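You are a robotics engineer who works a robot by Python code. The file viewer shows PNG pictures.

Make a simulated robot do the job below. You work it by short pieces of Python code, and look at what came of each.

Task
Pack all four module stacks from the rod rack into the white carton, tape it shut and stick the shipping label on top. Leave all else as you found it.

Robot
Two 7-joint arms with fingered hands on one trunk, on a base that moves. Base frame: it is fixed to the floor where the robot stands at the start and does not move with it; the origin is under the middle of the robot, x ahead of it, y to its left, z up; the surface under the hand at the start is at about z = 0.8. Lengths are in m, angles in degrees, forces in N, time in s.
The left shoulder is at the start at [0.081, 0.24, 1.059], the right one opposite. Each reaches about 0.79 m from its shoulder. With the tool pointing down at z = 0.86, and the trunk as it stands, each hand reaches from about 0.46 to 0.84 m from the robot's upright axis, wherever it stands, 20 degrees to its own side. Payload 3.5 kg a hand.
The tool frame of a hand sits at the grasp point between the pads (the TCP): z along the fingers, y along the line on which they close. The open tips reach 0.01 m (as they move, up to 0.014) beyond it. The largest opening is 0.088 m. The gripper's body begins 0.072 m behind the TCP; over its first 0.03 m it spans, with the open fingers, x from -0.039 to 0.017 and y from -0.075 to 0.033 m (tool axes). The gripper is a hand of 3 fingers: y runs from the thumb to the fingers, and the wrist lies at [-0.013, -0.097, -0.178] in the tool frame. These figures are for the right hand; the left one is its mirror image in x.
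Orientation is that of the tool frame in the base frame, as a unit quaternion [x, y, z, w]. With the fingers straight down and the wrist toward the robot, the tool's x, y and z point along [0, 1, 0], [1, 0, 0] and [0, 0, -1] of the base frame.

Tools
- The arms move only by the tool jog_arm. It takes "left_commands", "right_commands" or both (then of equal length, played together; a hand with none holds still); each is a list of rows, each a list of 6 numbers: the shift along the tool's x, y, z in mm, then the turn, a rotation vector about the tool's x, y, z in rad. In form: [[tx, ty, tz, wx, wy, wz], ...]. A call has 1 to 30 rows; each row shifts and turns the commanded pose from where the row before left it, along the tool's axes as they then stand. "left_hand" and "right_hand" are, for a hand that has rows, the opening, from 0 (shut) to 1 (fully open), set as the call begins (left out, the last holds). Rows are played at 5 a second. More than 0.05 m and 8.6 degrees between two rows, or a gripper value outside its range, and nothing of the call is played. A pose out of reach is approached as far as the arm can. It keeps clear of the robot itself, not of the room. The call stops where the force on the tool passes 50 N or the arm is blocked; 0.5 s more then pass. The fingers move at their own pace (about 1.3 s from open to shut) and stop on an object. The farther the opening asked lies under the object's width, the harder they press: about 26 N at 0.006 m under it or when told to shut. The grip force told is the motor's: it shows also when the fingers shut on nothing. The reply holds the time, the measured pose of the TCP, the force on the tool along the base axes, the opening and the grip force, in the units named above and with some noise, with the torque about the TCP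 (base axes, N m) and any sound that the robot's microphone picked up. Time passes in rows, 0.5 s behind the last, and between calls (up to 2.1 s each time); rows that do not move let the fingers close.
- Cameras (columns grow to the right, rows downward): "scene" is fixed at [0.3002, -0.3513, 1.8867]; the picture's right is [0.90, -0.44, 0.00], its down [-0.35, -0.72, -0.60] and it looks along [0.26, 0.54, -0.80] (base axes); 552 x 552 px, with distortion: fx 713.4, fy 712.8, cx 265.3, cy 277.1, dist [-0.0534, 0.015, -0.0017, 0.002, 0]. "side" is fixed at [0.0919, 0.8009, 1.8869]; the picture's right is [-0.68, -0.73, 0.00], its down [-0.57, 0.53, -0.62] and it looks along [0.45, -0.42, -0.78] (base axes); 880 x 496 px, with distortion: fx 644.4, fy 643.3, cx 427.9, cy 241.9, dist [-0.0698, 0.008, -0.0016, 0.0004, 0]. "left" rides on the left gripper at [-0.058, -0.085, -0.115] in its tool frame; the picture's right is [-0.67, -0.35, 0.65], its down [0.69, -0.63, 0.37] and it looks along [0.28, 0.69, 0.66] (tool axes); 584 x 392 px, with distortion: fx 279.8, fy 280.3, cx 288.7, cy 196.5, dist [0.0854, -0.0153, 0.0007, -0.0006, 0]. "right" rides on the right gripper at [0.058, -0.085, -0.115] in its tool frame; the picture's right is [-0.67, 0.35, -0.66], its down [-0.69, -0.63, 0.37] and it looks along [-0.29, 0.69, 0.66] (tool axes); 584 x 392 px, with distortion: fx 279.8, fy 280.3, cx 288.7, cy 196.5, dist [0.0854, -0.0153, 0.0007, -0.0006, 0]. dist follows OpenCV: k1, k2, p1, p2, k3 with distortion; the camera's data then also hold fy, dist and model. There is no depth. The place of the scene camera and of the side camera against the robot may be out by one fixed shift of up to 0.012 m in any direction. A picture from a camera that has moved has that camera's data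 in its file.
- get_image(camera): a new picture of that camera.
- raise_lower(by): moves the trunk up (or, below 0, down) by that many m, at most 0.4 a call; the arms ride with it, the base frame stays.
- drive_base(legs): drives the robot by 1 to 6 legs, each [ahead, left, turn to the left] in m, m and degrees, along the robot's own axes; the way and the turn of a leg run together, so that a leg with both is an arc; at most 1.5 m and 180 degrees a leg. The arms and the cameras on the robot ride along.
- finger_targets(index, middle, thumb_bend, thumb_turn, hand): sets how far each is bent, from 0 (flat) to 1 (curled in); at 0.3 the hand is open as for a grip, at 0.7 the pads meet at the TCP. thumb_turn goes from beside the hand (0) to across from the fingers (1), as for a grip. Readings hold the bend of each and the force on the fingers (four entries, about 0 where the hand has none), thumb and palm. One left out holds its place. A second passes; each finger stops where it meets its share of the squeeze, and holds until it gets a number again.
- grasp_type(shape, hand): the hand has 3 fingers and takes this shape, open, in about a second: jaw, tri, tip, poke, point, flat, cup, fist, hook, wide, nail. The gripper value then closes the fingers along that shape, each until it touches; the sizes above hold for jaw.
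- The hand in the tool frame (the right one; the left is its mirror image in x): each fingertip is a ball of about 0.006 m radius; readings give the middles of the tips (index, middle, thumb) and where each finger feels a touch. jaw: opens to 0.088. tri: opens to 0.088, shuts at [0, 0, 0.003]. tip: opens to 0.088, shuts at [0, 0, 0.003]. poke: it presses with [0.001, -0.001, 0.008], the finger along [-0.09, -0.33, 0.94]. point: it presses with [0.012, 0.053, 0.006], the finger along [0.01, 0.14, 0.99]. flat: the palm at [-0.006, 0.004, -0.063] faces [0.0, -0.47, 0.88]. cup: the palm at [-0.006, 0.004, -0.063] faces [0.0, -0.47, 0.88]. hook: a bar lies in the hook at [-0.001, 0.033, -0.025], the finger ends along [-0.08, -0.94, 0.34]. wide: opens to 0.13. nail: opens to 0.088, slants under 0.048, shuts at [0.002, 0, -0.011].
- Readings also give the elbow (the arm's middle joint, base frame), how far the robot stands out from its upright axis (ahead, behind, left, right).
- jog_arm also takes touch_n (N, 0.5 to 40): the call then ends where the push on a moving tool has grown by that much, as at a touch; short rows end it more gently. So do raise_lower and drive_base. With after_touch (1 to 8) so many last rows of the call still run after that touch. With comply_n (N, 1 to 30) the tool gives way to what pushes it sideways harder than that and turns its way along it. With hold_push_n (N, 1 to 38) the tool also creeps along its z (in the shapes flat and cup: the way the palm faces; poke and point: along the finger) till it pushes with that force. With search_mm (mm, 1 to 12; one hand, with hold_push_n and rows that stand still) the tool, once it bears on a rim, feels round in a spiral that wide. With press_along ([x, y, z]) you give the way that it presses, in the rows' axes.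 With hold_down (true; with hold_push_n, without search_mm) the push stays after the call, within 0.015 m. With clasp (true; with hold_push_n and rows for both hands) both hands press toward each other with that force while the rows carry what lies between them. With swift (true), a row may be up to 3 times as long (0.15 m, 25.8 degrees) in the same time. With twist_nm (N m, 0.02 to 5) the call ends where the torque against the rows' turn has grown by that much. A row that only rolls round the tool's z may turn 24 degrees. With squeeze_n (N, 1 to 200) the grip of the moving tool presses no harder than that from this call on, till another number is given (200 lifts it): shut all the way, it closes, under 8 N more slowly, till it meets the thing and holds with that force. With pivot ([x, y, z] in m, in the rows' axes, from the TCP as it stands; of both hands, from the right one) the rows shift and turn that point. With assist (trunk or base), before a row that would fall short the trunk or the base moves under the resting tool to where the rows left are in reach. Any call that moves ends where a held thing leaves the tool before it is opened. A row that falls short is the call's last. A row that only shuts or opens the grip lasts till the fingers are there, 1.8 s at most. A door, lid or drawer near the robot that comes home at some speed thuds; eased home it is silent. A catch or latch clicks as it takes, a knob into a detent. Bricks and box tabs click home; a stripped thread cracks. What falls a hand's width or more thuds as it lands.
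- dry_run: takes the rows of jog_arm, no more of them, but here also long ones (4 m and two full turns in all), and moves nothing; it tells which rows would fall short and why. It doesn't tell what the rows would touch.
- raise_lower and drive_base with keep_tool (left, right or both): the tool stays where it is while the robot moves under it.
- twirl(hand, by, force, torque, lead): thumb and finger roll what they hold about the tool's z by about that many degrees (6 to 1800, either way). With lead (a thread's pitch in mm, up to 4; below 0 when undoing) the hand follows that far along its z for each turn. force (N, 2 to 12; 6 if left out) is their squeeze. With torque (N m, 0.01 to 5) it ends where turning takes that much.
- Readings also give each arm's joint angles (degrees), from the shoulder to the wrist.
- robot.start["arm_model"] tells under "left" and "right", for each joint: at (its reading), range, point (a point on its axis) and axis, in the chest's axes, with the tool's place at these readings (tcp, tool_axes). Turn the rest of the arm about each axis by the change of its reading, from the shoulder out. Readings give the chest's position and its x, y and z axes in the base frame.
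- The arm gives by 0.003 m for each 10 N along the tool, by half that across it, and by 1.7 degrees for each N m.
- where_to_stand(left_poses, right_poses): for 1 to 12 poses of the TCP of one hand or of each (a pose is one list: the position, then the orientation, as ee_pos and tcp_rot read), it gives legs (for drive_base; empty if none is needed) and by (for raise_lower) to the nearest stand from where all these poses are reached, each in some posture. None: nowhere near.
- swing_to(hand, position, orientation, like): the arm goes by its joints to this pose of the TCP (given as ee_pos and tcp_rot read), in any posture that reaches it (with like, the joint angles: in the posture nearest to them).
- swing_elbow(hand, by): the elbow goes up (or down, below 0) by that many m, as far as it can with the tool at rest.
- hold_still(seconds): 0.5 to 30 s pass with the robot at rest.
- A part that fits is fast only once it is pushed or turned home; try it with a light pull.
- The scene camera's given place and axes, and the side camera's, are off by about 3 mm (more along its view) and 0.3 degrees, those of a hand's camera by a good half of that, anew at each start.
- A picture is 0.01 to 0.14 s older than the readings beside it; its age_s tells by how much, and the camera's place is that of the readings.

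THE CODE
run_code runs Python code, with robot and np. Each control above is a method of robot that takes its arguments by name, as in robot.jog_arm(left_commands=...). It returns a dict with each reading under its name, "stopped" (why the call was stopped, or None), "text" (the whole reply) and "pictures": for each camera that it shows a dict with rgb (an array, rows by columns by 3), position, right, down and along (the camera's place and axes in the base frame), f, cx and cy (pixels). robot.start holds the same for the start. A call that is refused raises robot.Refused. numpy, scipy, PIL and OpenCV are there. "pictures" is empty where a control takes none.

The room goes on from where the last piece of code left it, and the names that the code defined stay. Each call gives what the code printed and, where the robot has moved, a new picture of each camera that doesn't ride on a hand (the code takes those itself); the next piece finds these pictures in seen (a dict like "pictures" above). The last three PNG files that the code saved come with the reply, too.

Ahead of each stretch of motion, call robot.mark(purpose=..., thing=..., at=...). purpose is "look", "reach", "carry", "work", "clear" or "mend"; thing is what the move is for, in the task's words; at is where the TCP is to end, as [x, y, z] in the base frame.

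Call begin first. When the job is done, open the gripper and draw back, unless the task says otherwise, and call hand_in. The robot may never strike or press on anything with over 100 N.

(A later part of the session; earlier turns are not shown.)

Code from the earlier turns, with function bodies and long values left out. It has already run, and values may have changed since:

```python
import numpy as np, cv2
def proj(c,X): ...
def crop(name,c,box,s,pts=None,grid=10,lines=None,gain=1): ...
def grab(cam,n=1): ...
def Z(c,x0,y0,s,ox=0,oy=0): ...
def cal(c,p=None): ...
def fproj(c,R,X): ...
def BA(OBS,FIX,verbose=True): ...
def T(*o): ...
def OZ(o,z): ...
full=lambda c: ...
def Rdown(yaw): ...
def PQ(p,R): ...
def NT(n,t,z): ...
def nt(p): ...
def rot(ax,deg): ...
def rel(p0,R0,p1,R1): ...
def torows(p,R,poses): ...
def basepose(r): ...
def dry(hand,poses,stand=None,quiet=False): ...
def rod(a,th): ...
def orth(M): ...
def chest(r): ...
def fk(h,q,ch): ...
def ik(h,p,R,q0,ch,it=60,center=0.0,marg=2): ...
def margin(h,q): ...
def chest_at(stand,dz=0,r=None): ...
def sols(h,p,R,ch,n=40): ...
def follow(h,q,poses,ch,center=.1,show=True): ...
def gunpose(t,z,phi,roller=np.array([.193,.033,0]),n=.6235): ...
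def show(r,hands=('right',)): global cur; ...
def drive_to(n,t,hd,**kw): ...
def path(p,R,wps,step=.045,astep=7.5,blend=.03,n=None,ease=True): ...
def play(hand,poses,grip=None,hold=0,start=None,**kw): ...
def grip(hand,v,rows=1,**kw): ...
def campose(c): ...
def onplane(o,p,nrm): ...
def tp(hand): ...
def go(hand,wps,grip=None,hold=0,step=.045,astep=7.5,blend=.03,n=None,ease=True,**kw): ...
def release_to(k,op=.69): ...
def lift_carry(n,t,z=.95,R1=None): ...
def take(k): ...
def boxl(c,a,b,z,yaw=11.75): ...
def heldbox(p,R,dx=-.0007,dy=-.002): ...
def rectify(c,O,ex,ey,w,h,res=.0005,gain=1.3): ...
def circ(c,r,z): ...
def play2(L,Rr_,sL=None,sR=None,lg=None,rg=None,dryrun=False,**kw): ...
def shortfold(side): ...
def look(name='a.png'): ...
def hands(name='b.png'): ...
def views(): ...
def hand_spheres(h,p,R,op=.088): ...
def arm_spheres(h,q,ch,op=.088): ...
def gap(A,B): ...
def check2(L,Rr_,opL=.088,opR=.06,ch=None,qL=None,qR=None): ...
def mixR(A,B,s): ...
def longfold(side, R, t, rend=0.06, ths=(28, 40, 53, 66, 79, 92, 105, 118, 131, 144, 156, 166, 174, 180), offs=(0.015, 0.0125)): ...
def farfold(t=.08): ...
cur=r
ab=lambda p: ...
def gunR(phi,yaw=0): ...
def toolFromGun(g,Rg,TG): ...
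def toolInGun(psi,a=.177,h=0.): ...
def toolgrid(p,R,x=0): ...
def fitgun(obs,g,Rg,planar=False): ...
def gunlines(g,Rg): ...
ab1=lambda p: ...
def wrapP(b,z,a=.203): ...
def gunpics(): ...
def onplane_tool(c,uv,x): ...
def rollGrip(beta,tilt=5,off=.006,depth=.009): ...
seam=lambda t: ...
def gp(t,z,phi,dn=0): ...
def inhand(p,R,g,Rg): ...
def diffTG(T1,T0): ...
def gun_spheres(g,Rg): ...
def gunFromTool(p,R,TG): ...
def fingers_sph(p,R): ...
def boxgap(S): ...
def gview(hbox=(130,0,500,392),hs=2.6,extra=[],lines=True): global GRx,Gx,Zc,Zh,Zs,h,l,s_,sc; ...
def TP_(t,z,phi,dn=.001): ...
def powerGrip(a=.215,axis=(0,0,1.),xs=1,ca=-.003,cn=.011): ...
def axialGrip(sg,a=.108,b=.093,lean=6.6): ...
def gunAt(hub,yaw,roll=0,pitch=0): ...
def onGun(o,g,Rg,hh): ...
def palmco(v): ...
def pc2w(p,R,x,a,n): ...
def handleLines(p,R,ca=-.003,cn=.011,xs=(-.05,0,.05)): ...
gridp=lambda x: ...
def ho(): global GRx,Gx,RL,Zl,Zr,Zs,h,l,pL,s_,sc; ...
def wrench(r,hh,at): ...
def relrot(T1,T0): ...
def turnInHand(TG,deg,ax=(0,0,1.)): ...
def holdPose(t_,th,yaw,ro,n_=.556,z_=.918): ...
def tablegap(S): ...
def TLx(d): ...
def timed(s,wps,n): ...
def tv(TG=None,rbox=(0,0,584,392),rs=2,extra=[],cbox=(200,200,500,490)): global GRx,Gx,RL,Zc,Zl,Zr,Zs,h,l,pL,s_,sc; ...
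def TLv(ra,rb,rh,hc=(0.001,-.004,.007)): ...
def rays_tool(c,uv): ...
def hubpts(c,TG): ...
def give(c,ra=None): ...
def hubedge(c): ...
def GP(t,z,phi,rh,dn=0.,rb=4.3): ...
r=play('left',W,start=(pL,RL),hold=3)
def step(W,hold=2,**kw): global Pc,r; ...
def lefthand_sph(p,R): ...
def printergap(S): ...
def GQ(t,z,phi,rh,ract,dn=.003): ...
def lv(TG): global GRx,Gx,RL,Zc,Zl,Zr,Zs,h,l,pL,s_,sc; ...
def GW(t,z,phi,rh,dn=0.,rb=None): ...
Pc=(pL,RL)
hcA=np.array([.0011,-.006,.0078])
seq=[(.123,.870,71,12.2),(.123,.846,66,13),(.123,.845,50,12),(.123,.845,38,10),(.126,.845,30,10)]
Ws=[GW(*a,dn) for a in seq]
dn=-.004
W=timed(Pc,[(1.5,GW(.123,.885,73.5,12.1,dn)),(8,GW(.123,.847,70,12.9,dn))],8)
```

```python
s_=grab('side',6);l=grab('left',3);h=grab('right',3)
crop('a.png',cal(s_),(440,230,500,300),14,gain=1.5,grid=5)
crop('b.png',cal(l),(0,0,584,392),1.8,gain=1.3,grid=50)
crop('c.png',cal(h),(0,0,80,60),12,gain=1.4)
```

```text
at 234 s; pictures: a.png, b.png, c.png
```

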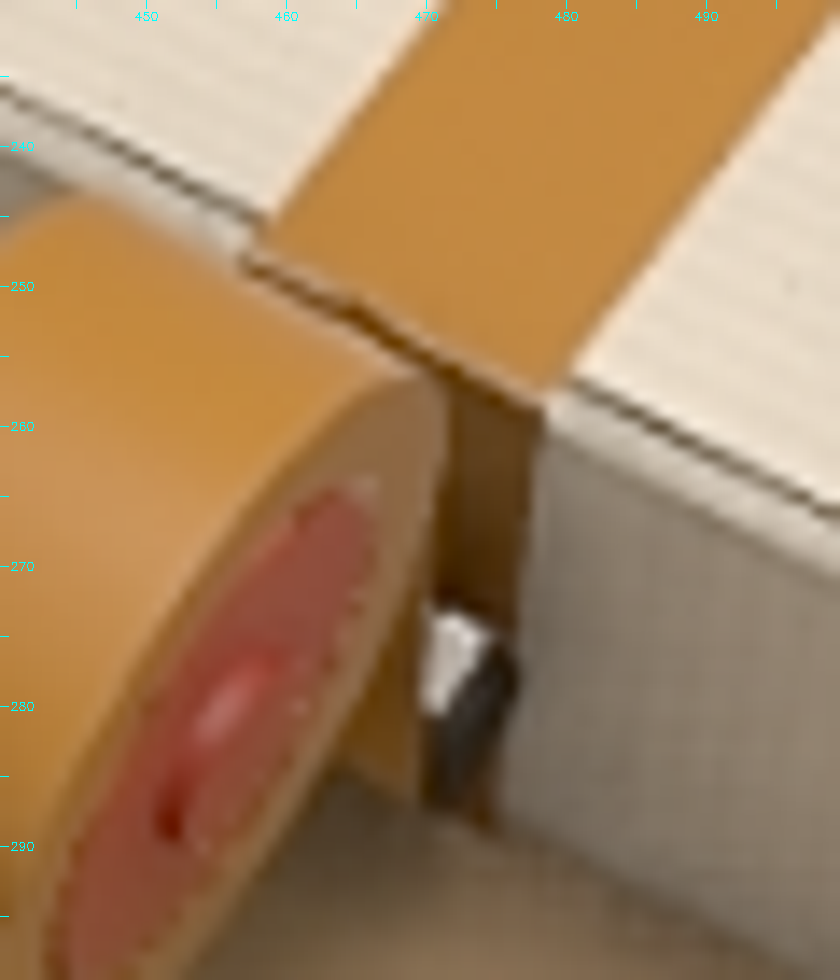

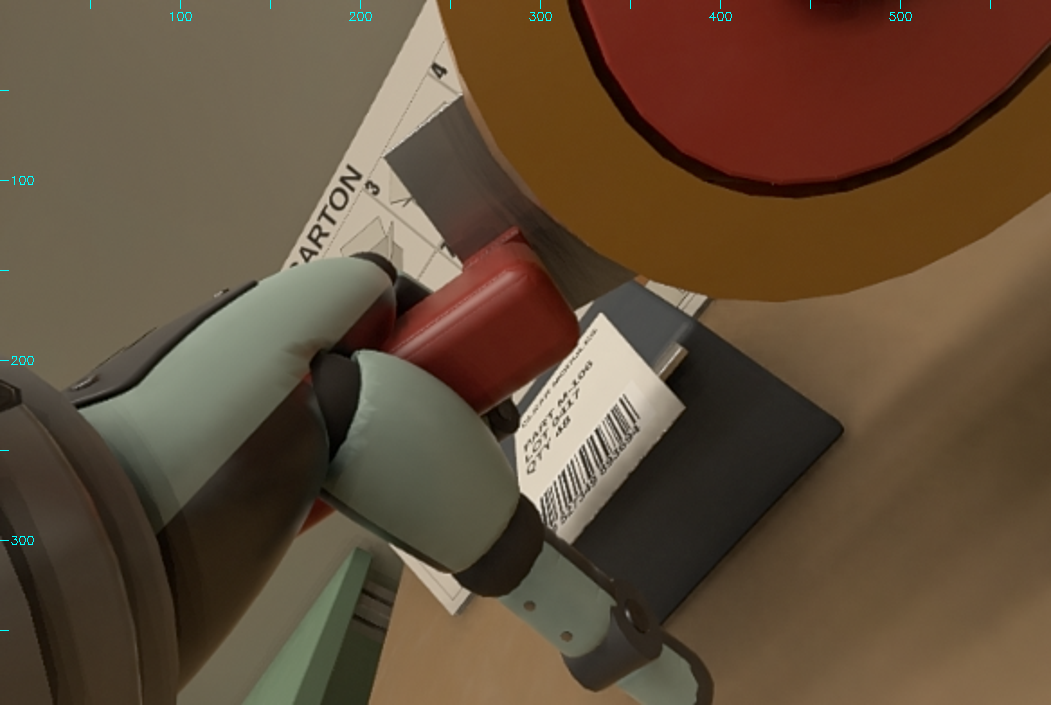

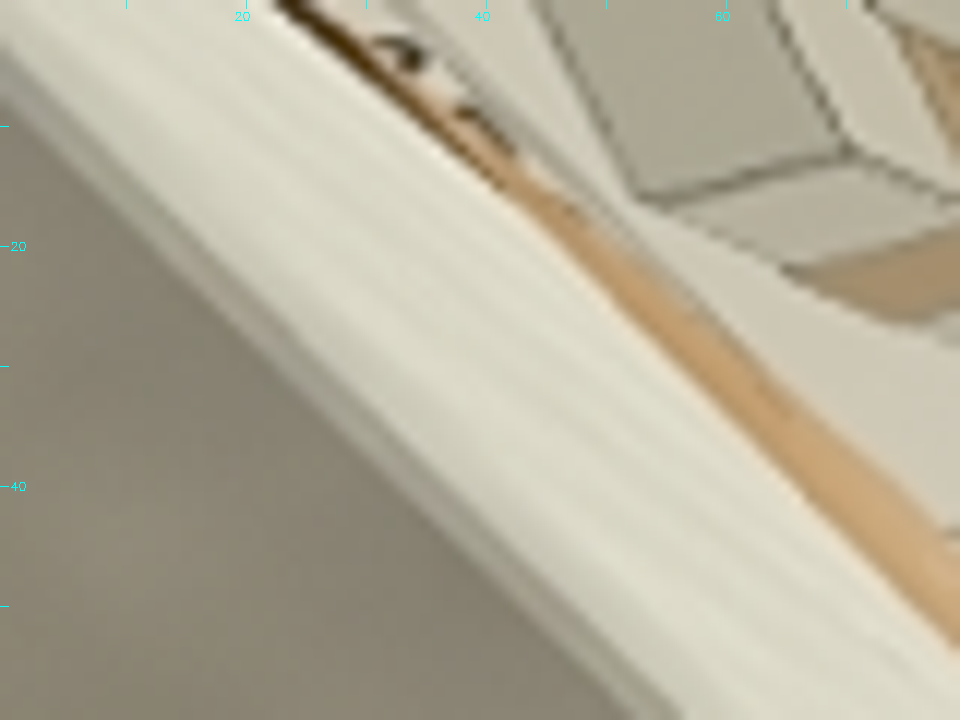

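```python
print({k:v for k,v in r.items() if 'heard' in k or 'sound' in k})
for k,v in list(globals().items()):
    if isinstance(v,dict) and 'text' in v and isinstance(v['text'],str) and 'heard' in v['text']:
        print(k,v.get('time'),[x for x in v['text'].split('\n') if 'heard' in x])
sc=grab('scene',8);s_=grab('side',8)
crop('a.png',cal(sc),(205,25,435,295),4,gain=1.1,grid=0)
crop('b.png',cal(s_),(135,110,395,400),3.6,gain=1.1,grid=0)
crop('c.png',cal(h),(0,0,584,392),1.8,gain=1.1,grid=0)
```

```text
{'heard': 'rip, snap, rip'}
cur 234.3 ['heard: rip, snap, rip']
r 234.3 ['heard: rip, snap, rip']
at 234 s; pictures: a.png, b.png, c.png
```

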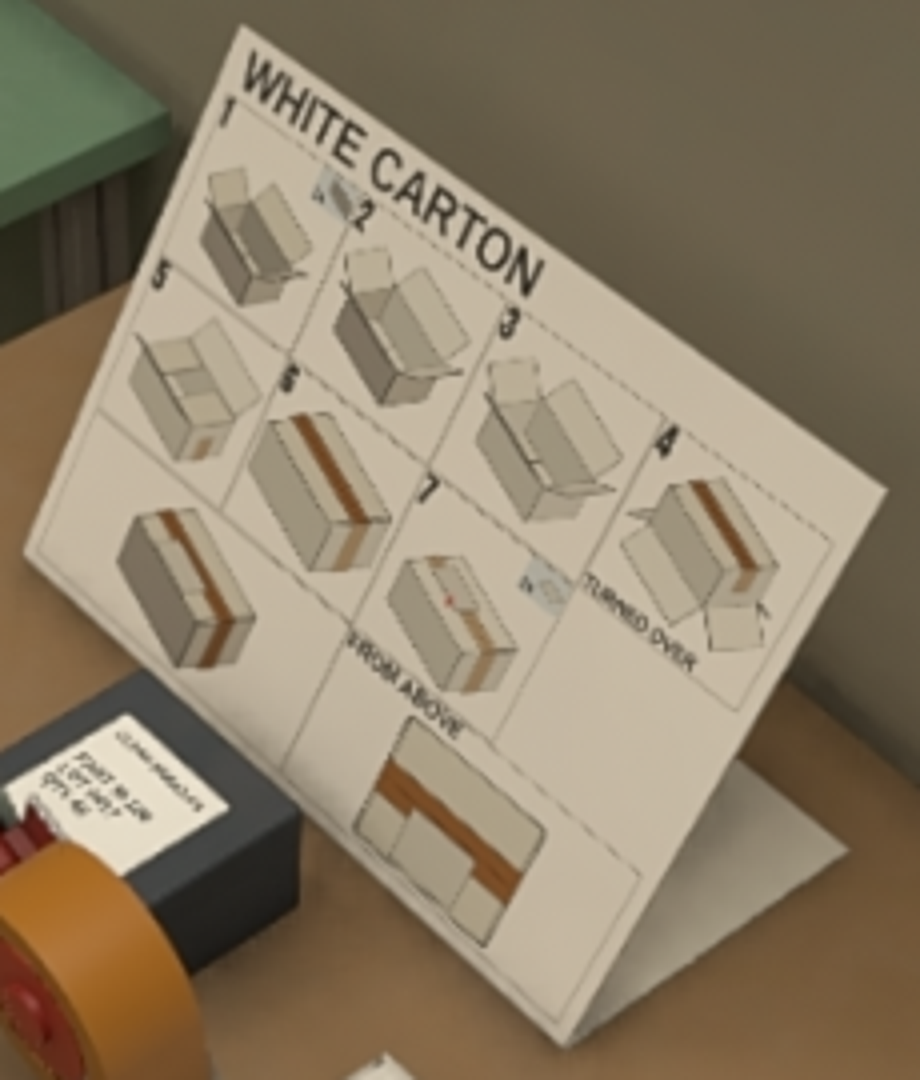

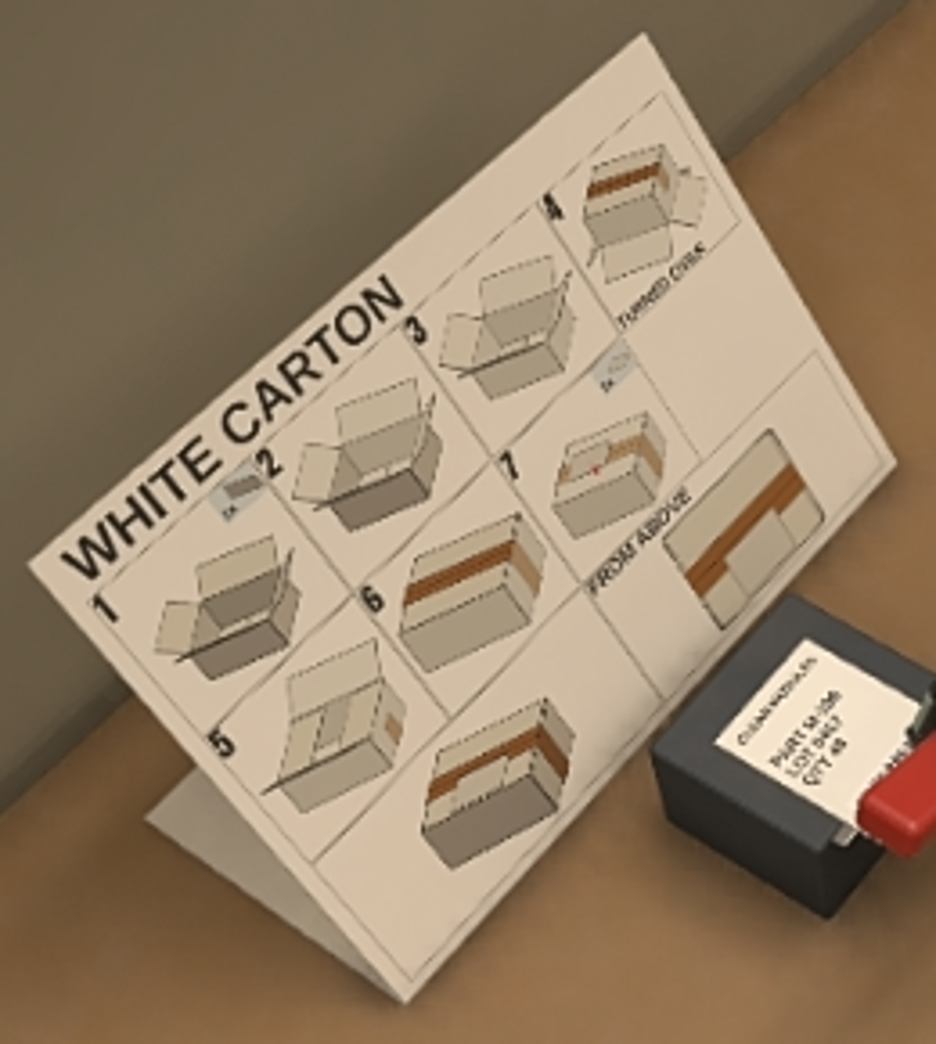

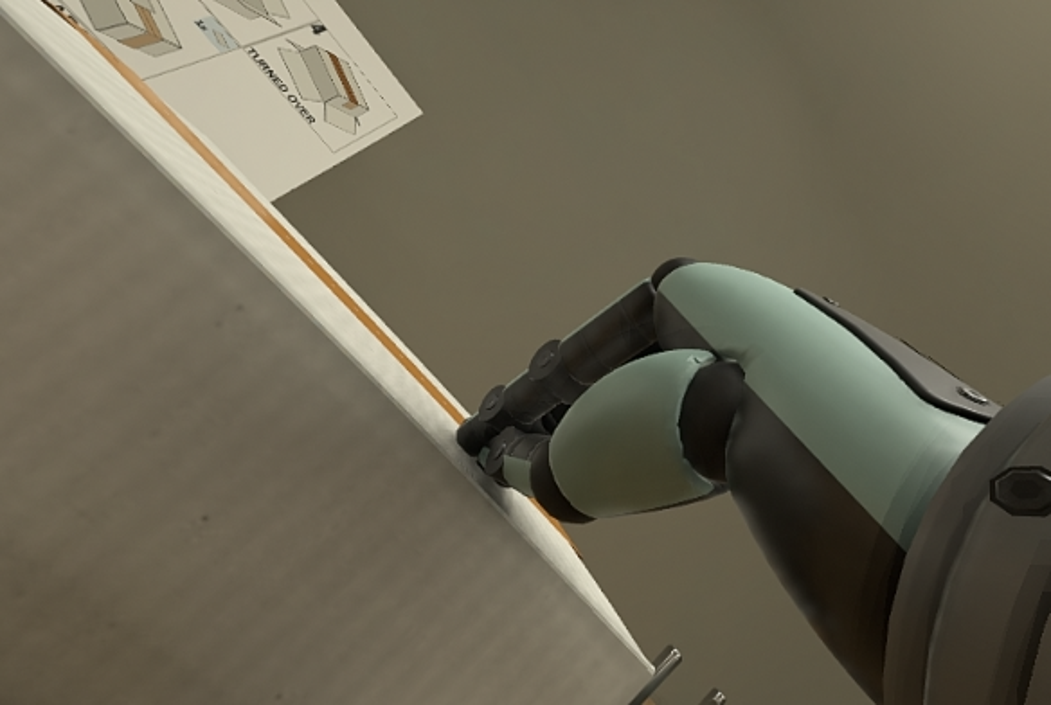

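```python
h=grab('right',6)
print(nt(h['position']))
pts=[NT(seam(t)+d,t,.906) for d in(-.024,.024) for t in(.02,.04,.06,.08,.1,.11)]
print(np.round(proj(cal(h),np.array(pts))))
crop('a.png',cal(h),(0,0,140,100),7,gain=1.3,pts=pts)
crop('b.png',cal(h),(0,0,140,100),7,gain=1.3)
crop('c.png',cal(sc),(215,280,305,370),11,gain=1.0)
```

```text
[ 0.41   -0.0098  0.9202]
[[171. 146.]
 [144. 119.]
 [115.  89.]
 [ 83.  56.]
 [ 47.  19.]
 [ 28.  -0.]
 [182. 151.]
 [162. 130.]
 [140. 107.]
 [117.  83.]
 [ 92.  57.]
 [ 78.  43.]]
at 234 s; pictures: a.png, b.png, c.png
```

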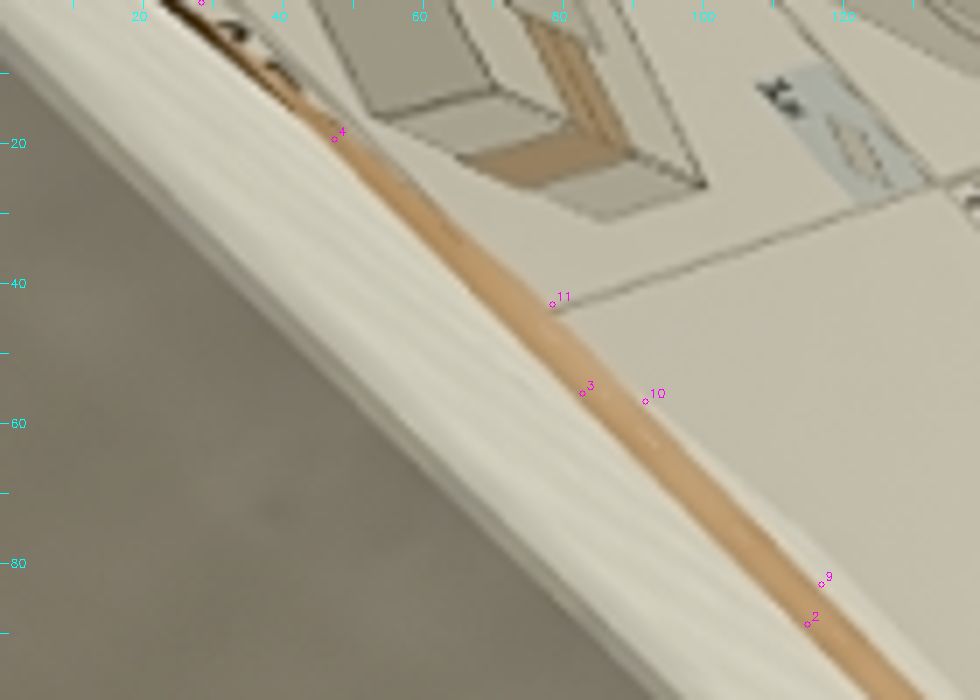

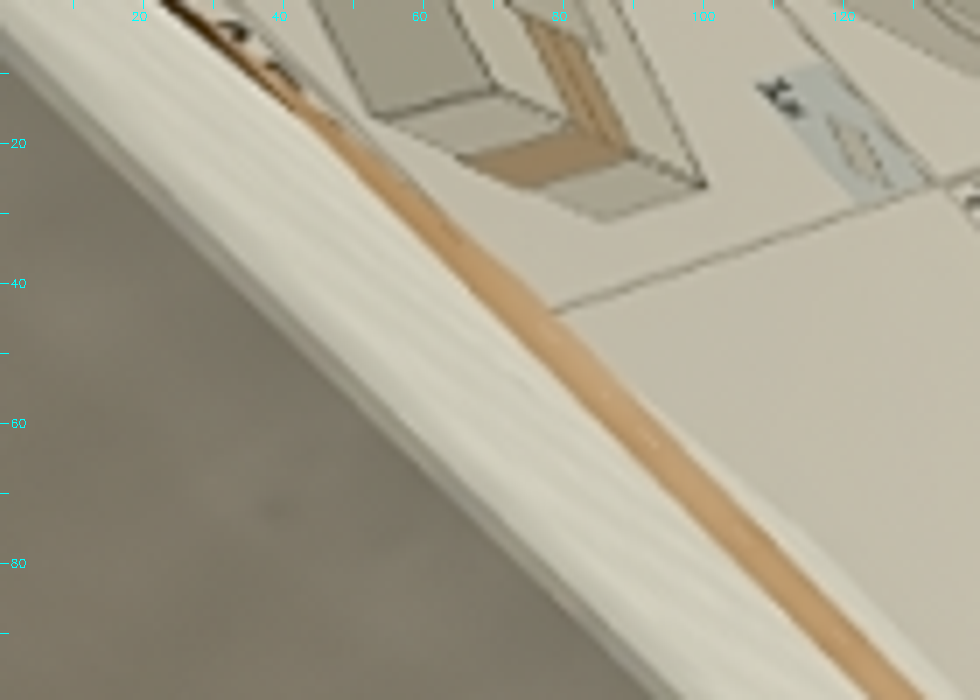

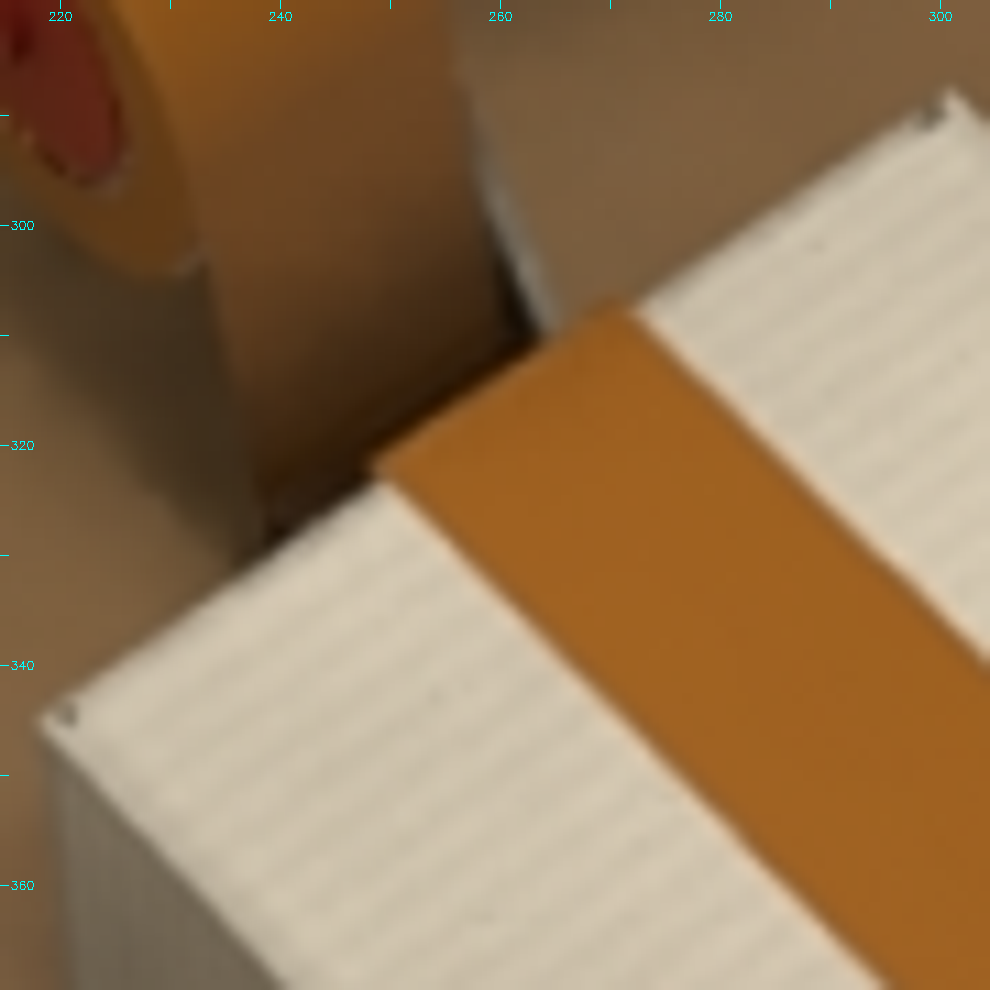

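```python
dn=-.004
W=timed(Pc,[(1.5,GW(.123,.847,68,10.8,dn)),(6,GW(.123,.847,55,10,dn))],6)
robot.mark(purpose='work',thing='cut the tape',at=[float(x) for x in W[-1][0]])
step(W,hold=2)
lv(TLv(1.2,4.8,10,hcA))
```

```text
t 236.0 stopped: None | base [0.0235, -0.1144, 11.8]
left ntz [0.6402 0.2918 0.9442] z [ 0.47  0.35 -0.81] y [ 0.88 -0.24  0.4 ] F [-0.1  1.1 -4.2] M [ 0.53 -0.13 -0.01] w 0.054 g 32.4 ff [21.7, 12.9, 0.0, 0.0, 8.8, 21.7] q [ 75  93 -66 108  43 -48  64]
  > left_mean force: [-0.49, 0.48, -4.5]
  > left_touch: [[-0.0005, -0.0069, -0.0478], [0.008, -0.0062, -0.0498], [-0.0081, -0.0193, -0.0612]]
  > right_mean force: [0.28, -2.19, 12.29]
  > right_still pressing with: 12
  > left joints allow a turn about the tool's z of: [20.0, -170.0]
contact F [-0.38  0.57 -0.4 ] right [-0.17 -2.2  12.29]
model roller [0.6112 0.122  0.8475] axis [ 0.999  0.034 -0.002] phi 55.2 cmd-meas [0.0014 0.0005 0.0002]
at 236 s; pictures: scene, side, a.png, b.png, c.png
```

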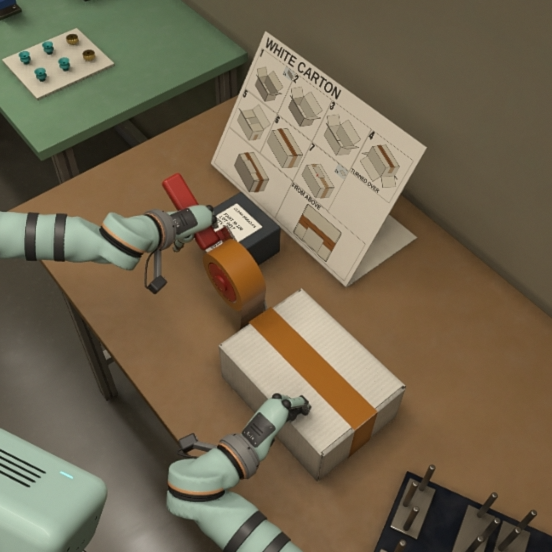

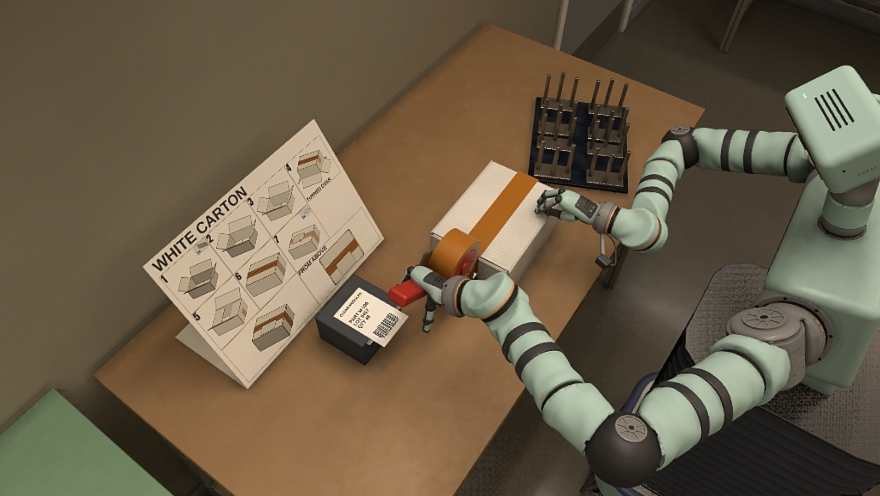

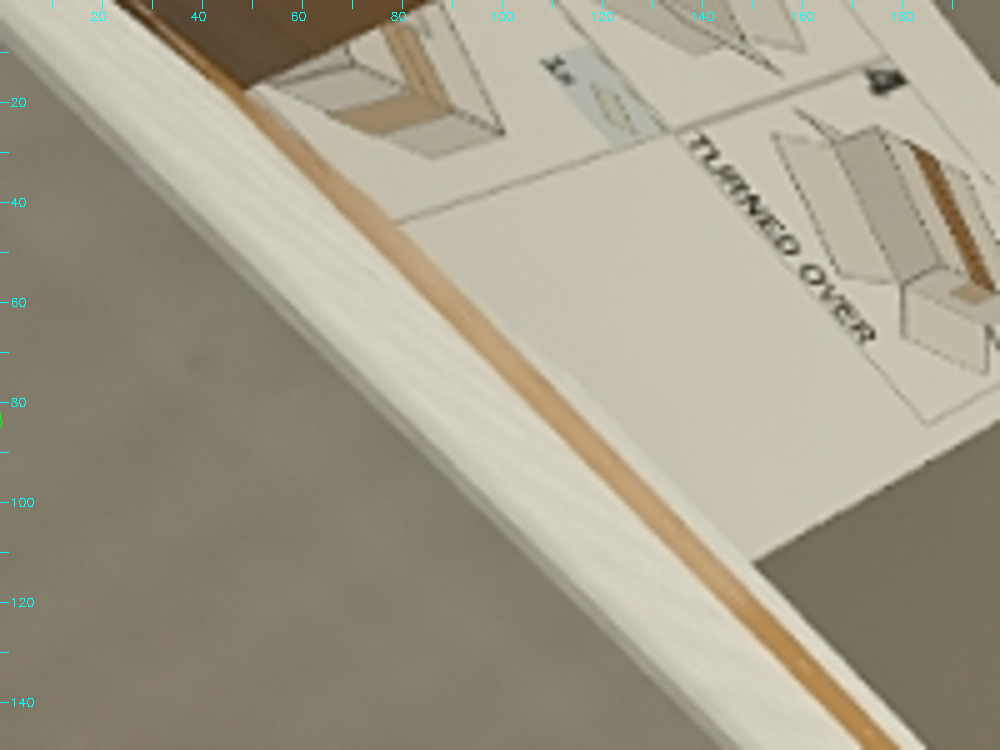

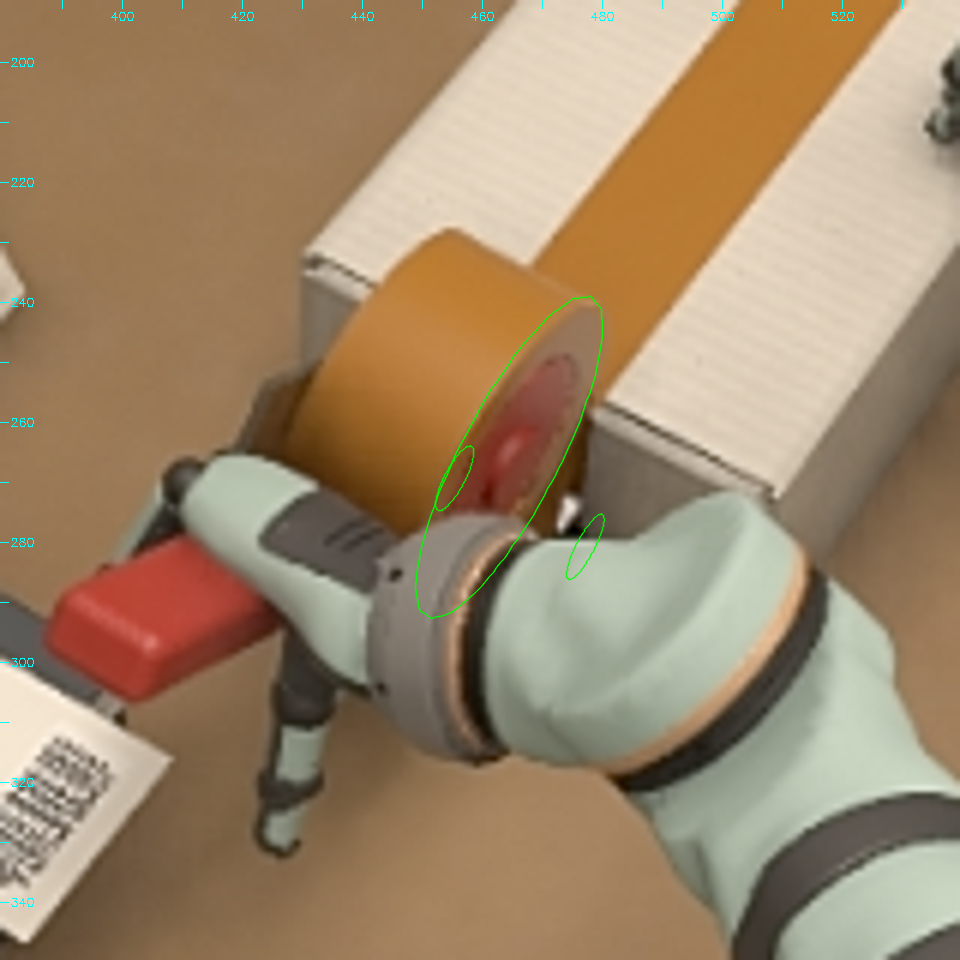

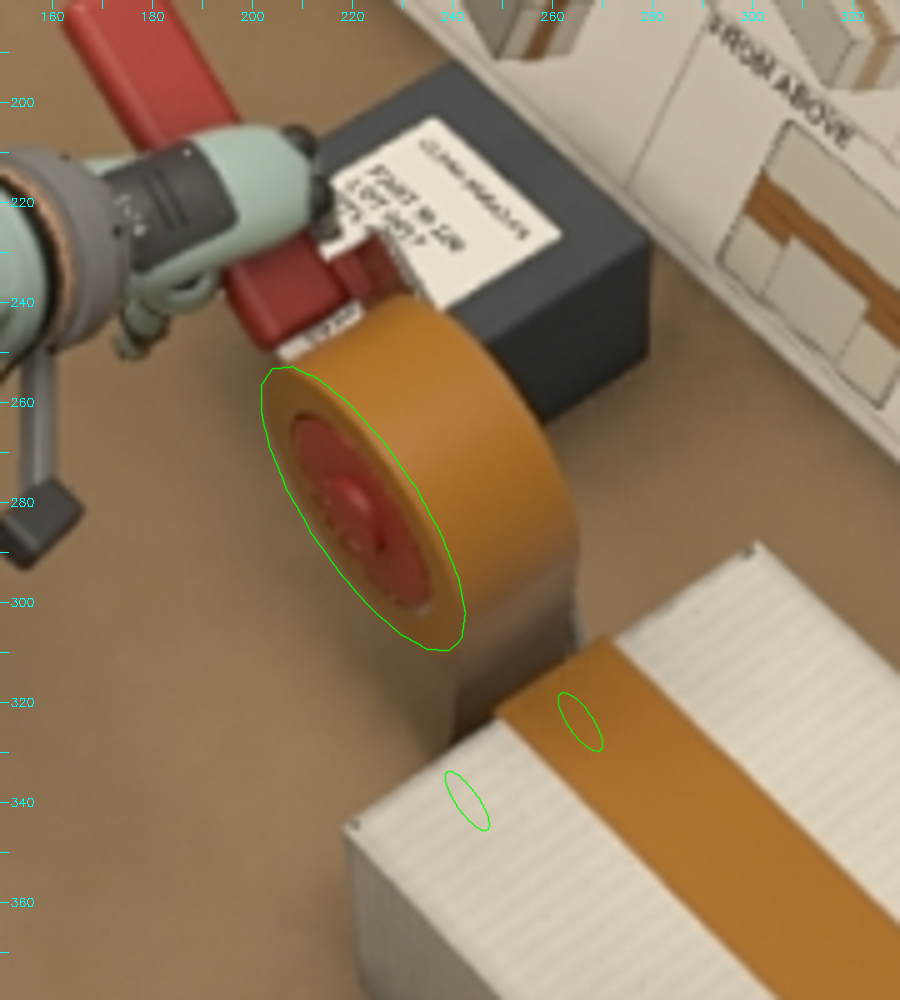

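```python
dn=-.003
W=timed(Pc,[(4,GW(.123,.834,51,9.7,dn))],4)
robot.mark(purpose='work',thing='cut the tape',at=[float(x) for x in W[-1][0]])
step(W,hold=2)
if 'snap' not in str(r.get('heard')):
    W=timed(Pc,[(3,GW(.123,.823,51,9.7,dn))],3)
    robot.mark(purpose='work',thing='cut the tape',at=[float(x) for x in W[-1][0]])
    step(W,hold=2)
lv(TLv(1.2,4.8,9.7,hcA))
```

```text
t 237.3 stopped: None | base [0.0235, -0.1144, 11.8]
left ntz [0.6427 0.2851 0.9418] z [ 0.47  0.41 -0.79] y [ 0.88 -0.27  0.38] F [ 0.  -0.3 -3.8] M [ 0.46 -0.14 -0.01] w 0.054 g 31.4 ff [21.4, 12.8, 0.0, 0.0, 8.7, 20.5] q [ 76  91 -66 108  41 -53  64]
  > left_mean force: [-0.24, 0.2, -4.08]
  > left_touch: [[-0.0009, -0.0079, -0.0486], [0.0078, -0.0053, -0.0505], [-0.0084, -0.019, -0.0616]]
  > right_mean force: [0.07, -2.57, 11.89]
  > right_still pressing with: 12
  > left joints allow a turn about the tool's z of: [260.0, -170.0]
contact F [-0.19  0.24  0.02] right [-0.45 -2.53 11.89]
t 238.4 stopped: None | base [0.0235, -0.1144, 11.8]
left ntz [0.641  0.2856 0.9306] z [ 0.47  0.41 -0.79] y [ 0.88 -0.27  0.38] F [ 0.2 -1.  -3.3] M [ 0.44 -0.11  0.02] w 0.054 g 30.7 ff [21.0, 12.6, 0.0, 0.0, 8.7, 19.6] q [ 74  91 -66 108  39 -52  66]
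  > left_mean force: [-0.09, -0.18, -4.61]
  > left_touch: [[-0.0013, -0.0074, -0.048], [0.0087, -0.0063, -0.0497], [-0.0082, -0.0194, -0.0603]]
  > right_mean force: [0.12, -2.17, 11.73]
  > right_still pressing with: 12
  > left joints allow a turn about the tool's z of: [20.0, -170.0]
contact F [-0.12 -0.16 -0.51] right [-0.32 -2.15 11.73]
model roller [0.6143 0.1222 0.8232] axis [ 0.999  0.033 -0.002] phi 51.3 cmd-meas [-0.001   0.0002  0.0007]
at 238 s; pictures: scene, side, a.png, b.png, c.png
```

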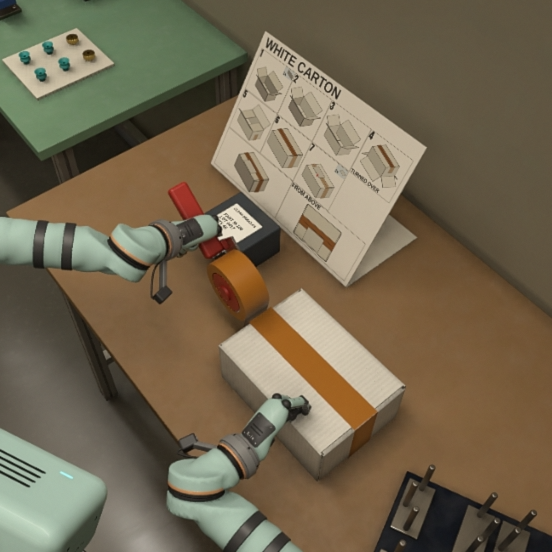

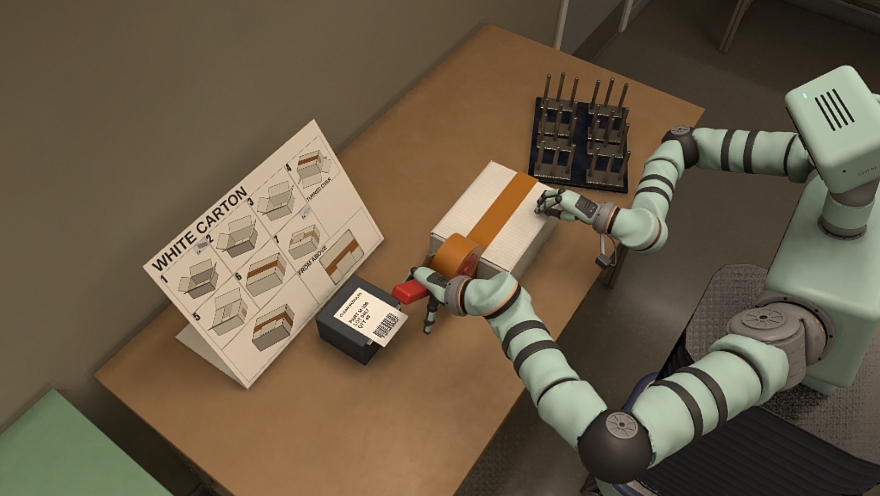

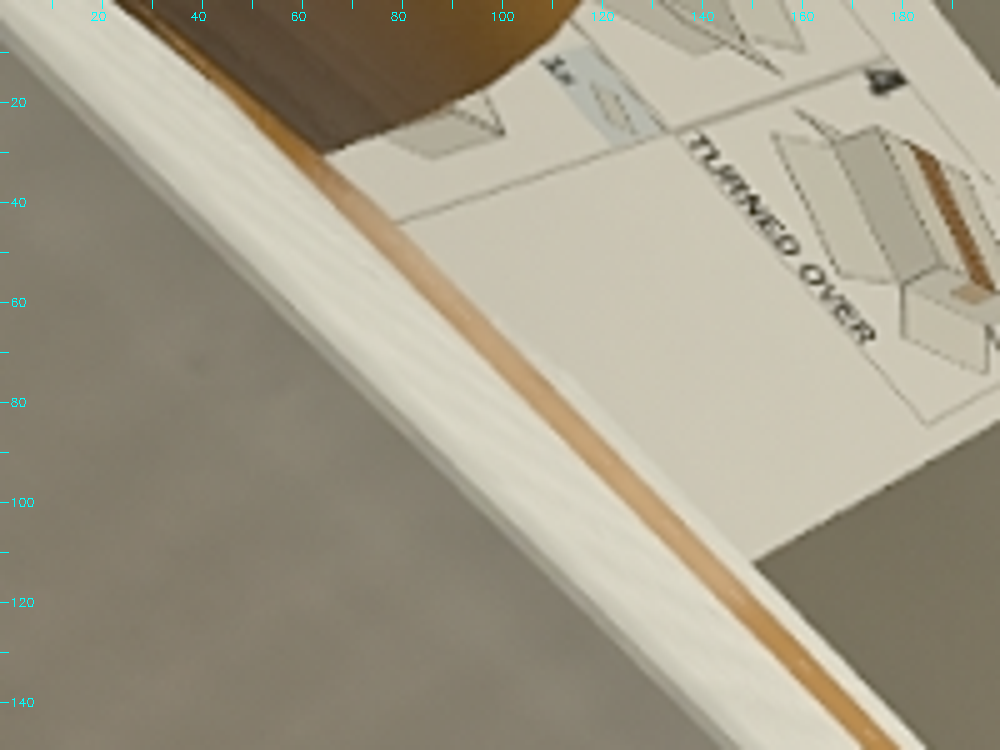

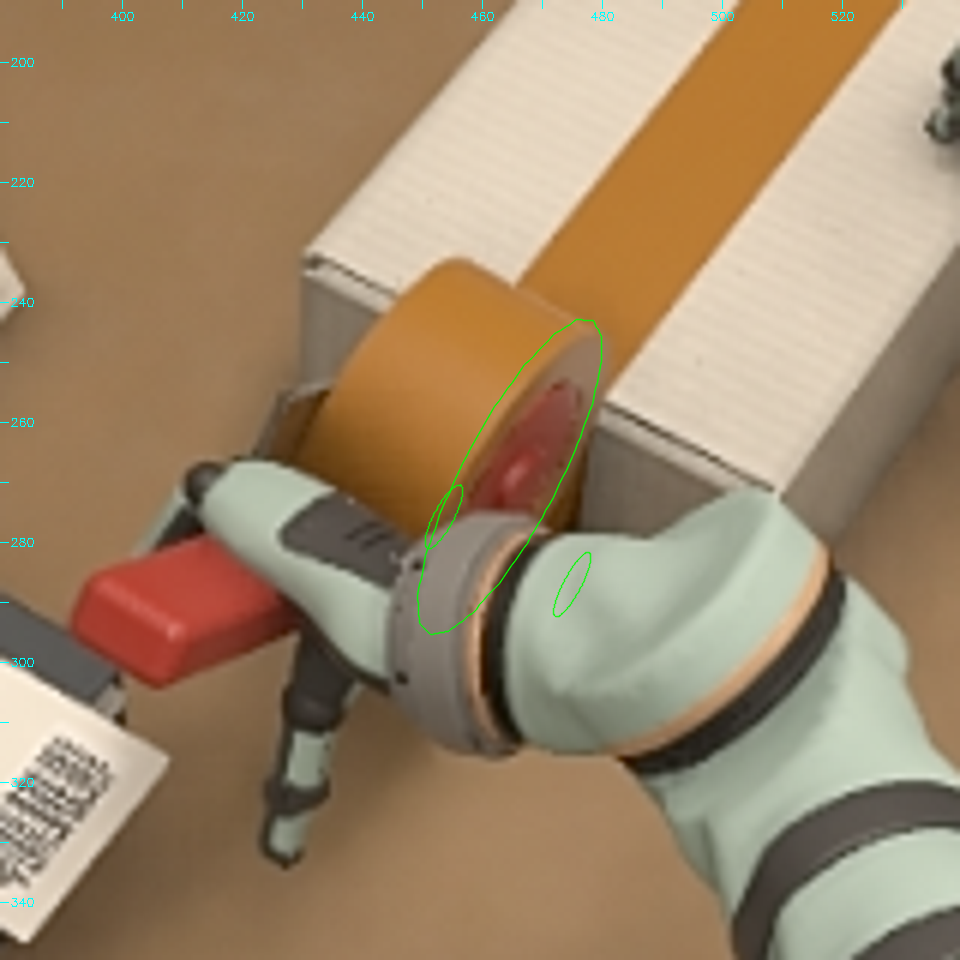

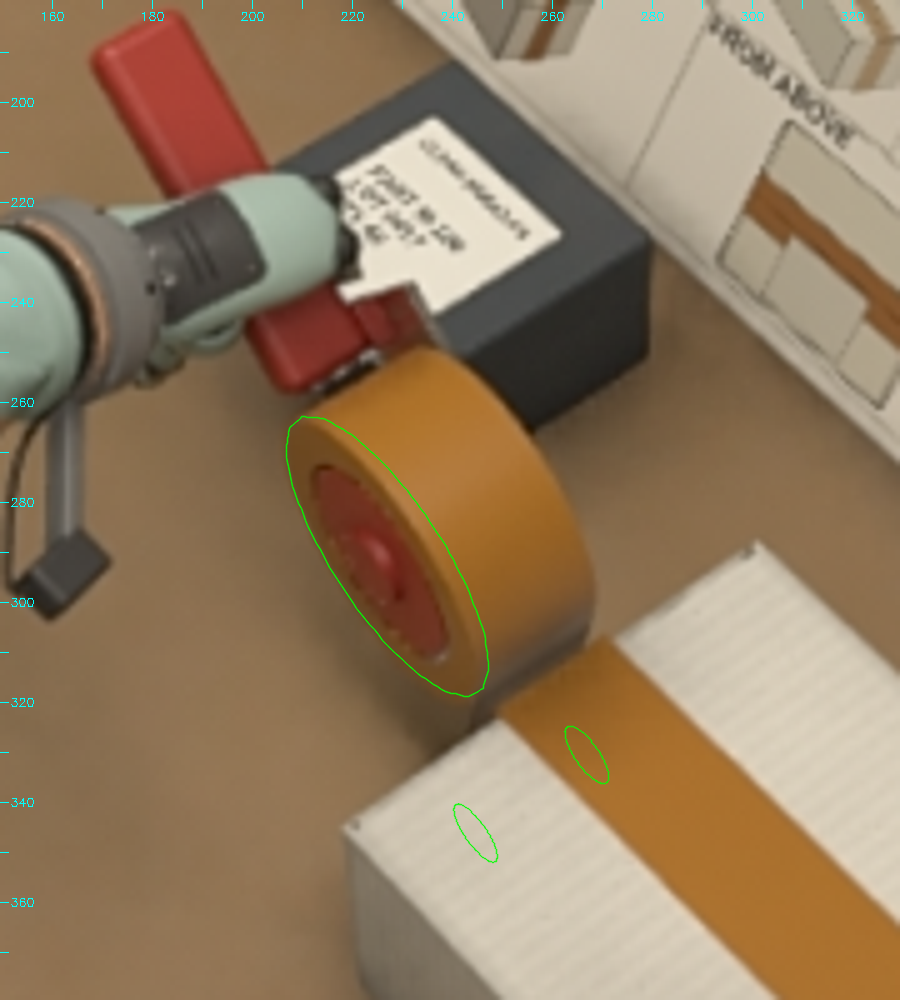

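```python
dn=0
W=timed(Pc,[(2,GW(.135,.830,53,9.5,-.002)),(6,GW(.170,.875,66,9.5,.004))],6)
print([printergap(lefthand_sph(*w)) for w in W])
robot.mark(purpose='clear',thing='tape gun off the carton',at=[float(x) for x in W[-1][0]])
step(W,hold=2)
lv(TLv(1.2,4.8,9.5,hcA))
s_=grab('side',6);crop('a.png',cal(s_),(430,230,510,310),12,gain=1.5,grid=5)
```

```text
[0.0495, 0.0494, 0.049, 0.0486, 0.0481, 0.0478]
t 240.1 stopped: None | base [0.0235, -0.1144, 11.8]
left ntz [0.6461 0.3559 0.9363] z [ 0.48  0.19 -0.86] y [ 0.88 -0.17  0.45] F [-0.3 -0.1 -4.1] M [ 0.41 -0.11  0.02] w 0.054 g 32.3 ff [21.6, 12.6, 0.1, 0.0, 8.5, 20.5] q [ 72  97 -68  95  50 -25  53]
  > left_mean force: [-0.14, 0.5, -4.03]
  > left_touch: [[-0.0014, -0.0079, -0.0473], [0.0079, -0.0064, -0.0505], [-0.0076, -0.0193, -0.0605]]
  > right_mean force: [0.06, -2.82, 12.17]
  > right_still pressing with: 12
  > left joints allow a turn about the tool's z of: [0.0, -100.0]
contact F [-0.04  0.52  0.07] right [-0.51 -2.77 12.17]
model roller [0.6199 0.1715 0.8745] axis [ 0.999  0.032 -0.002] phi 66.0 cmd-meas [-0.001  -0.0015  0.0004]
at 240 s; pictures: scene, side, b.png, c.png, a.png
```

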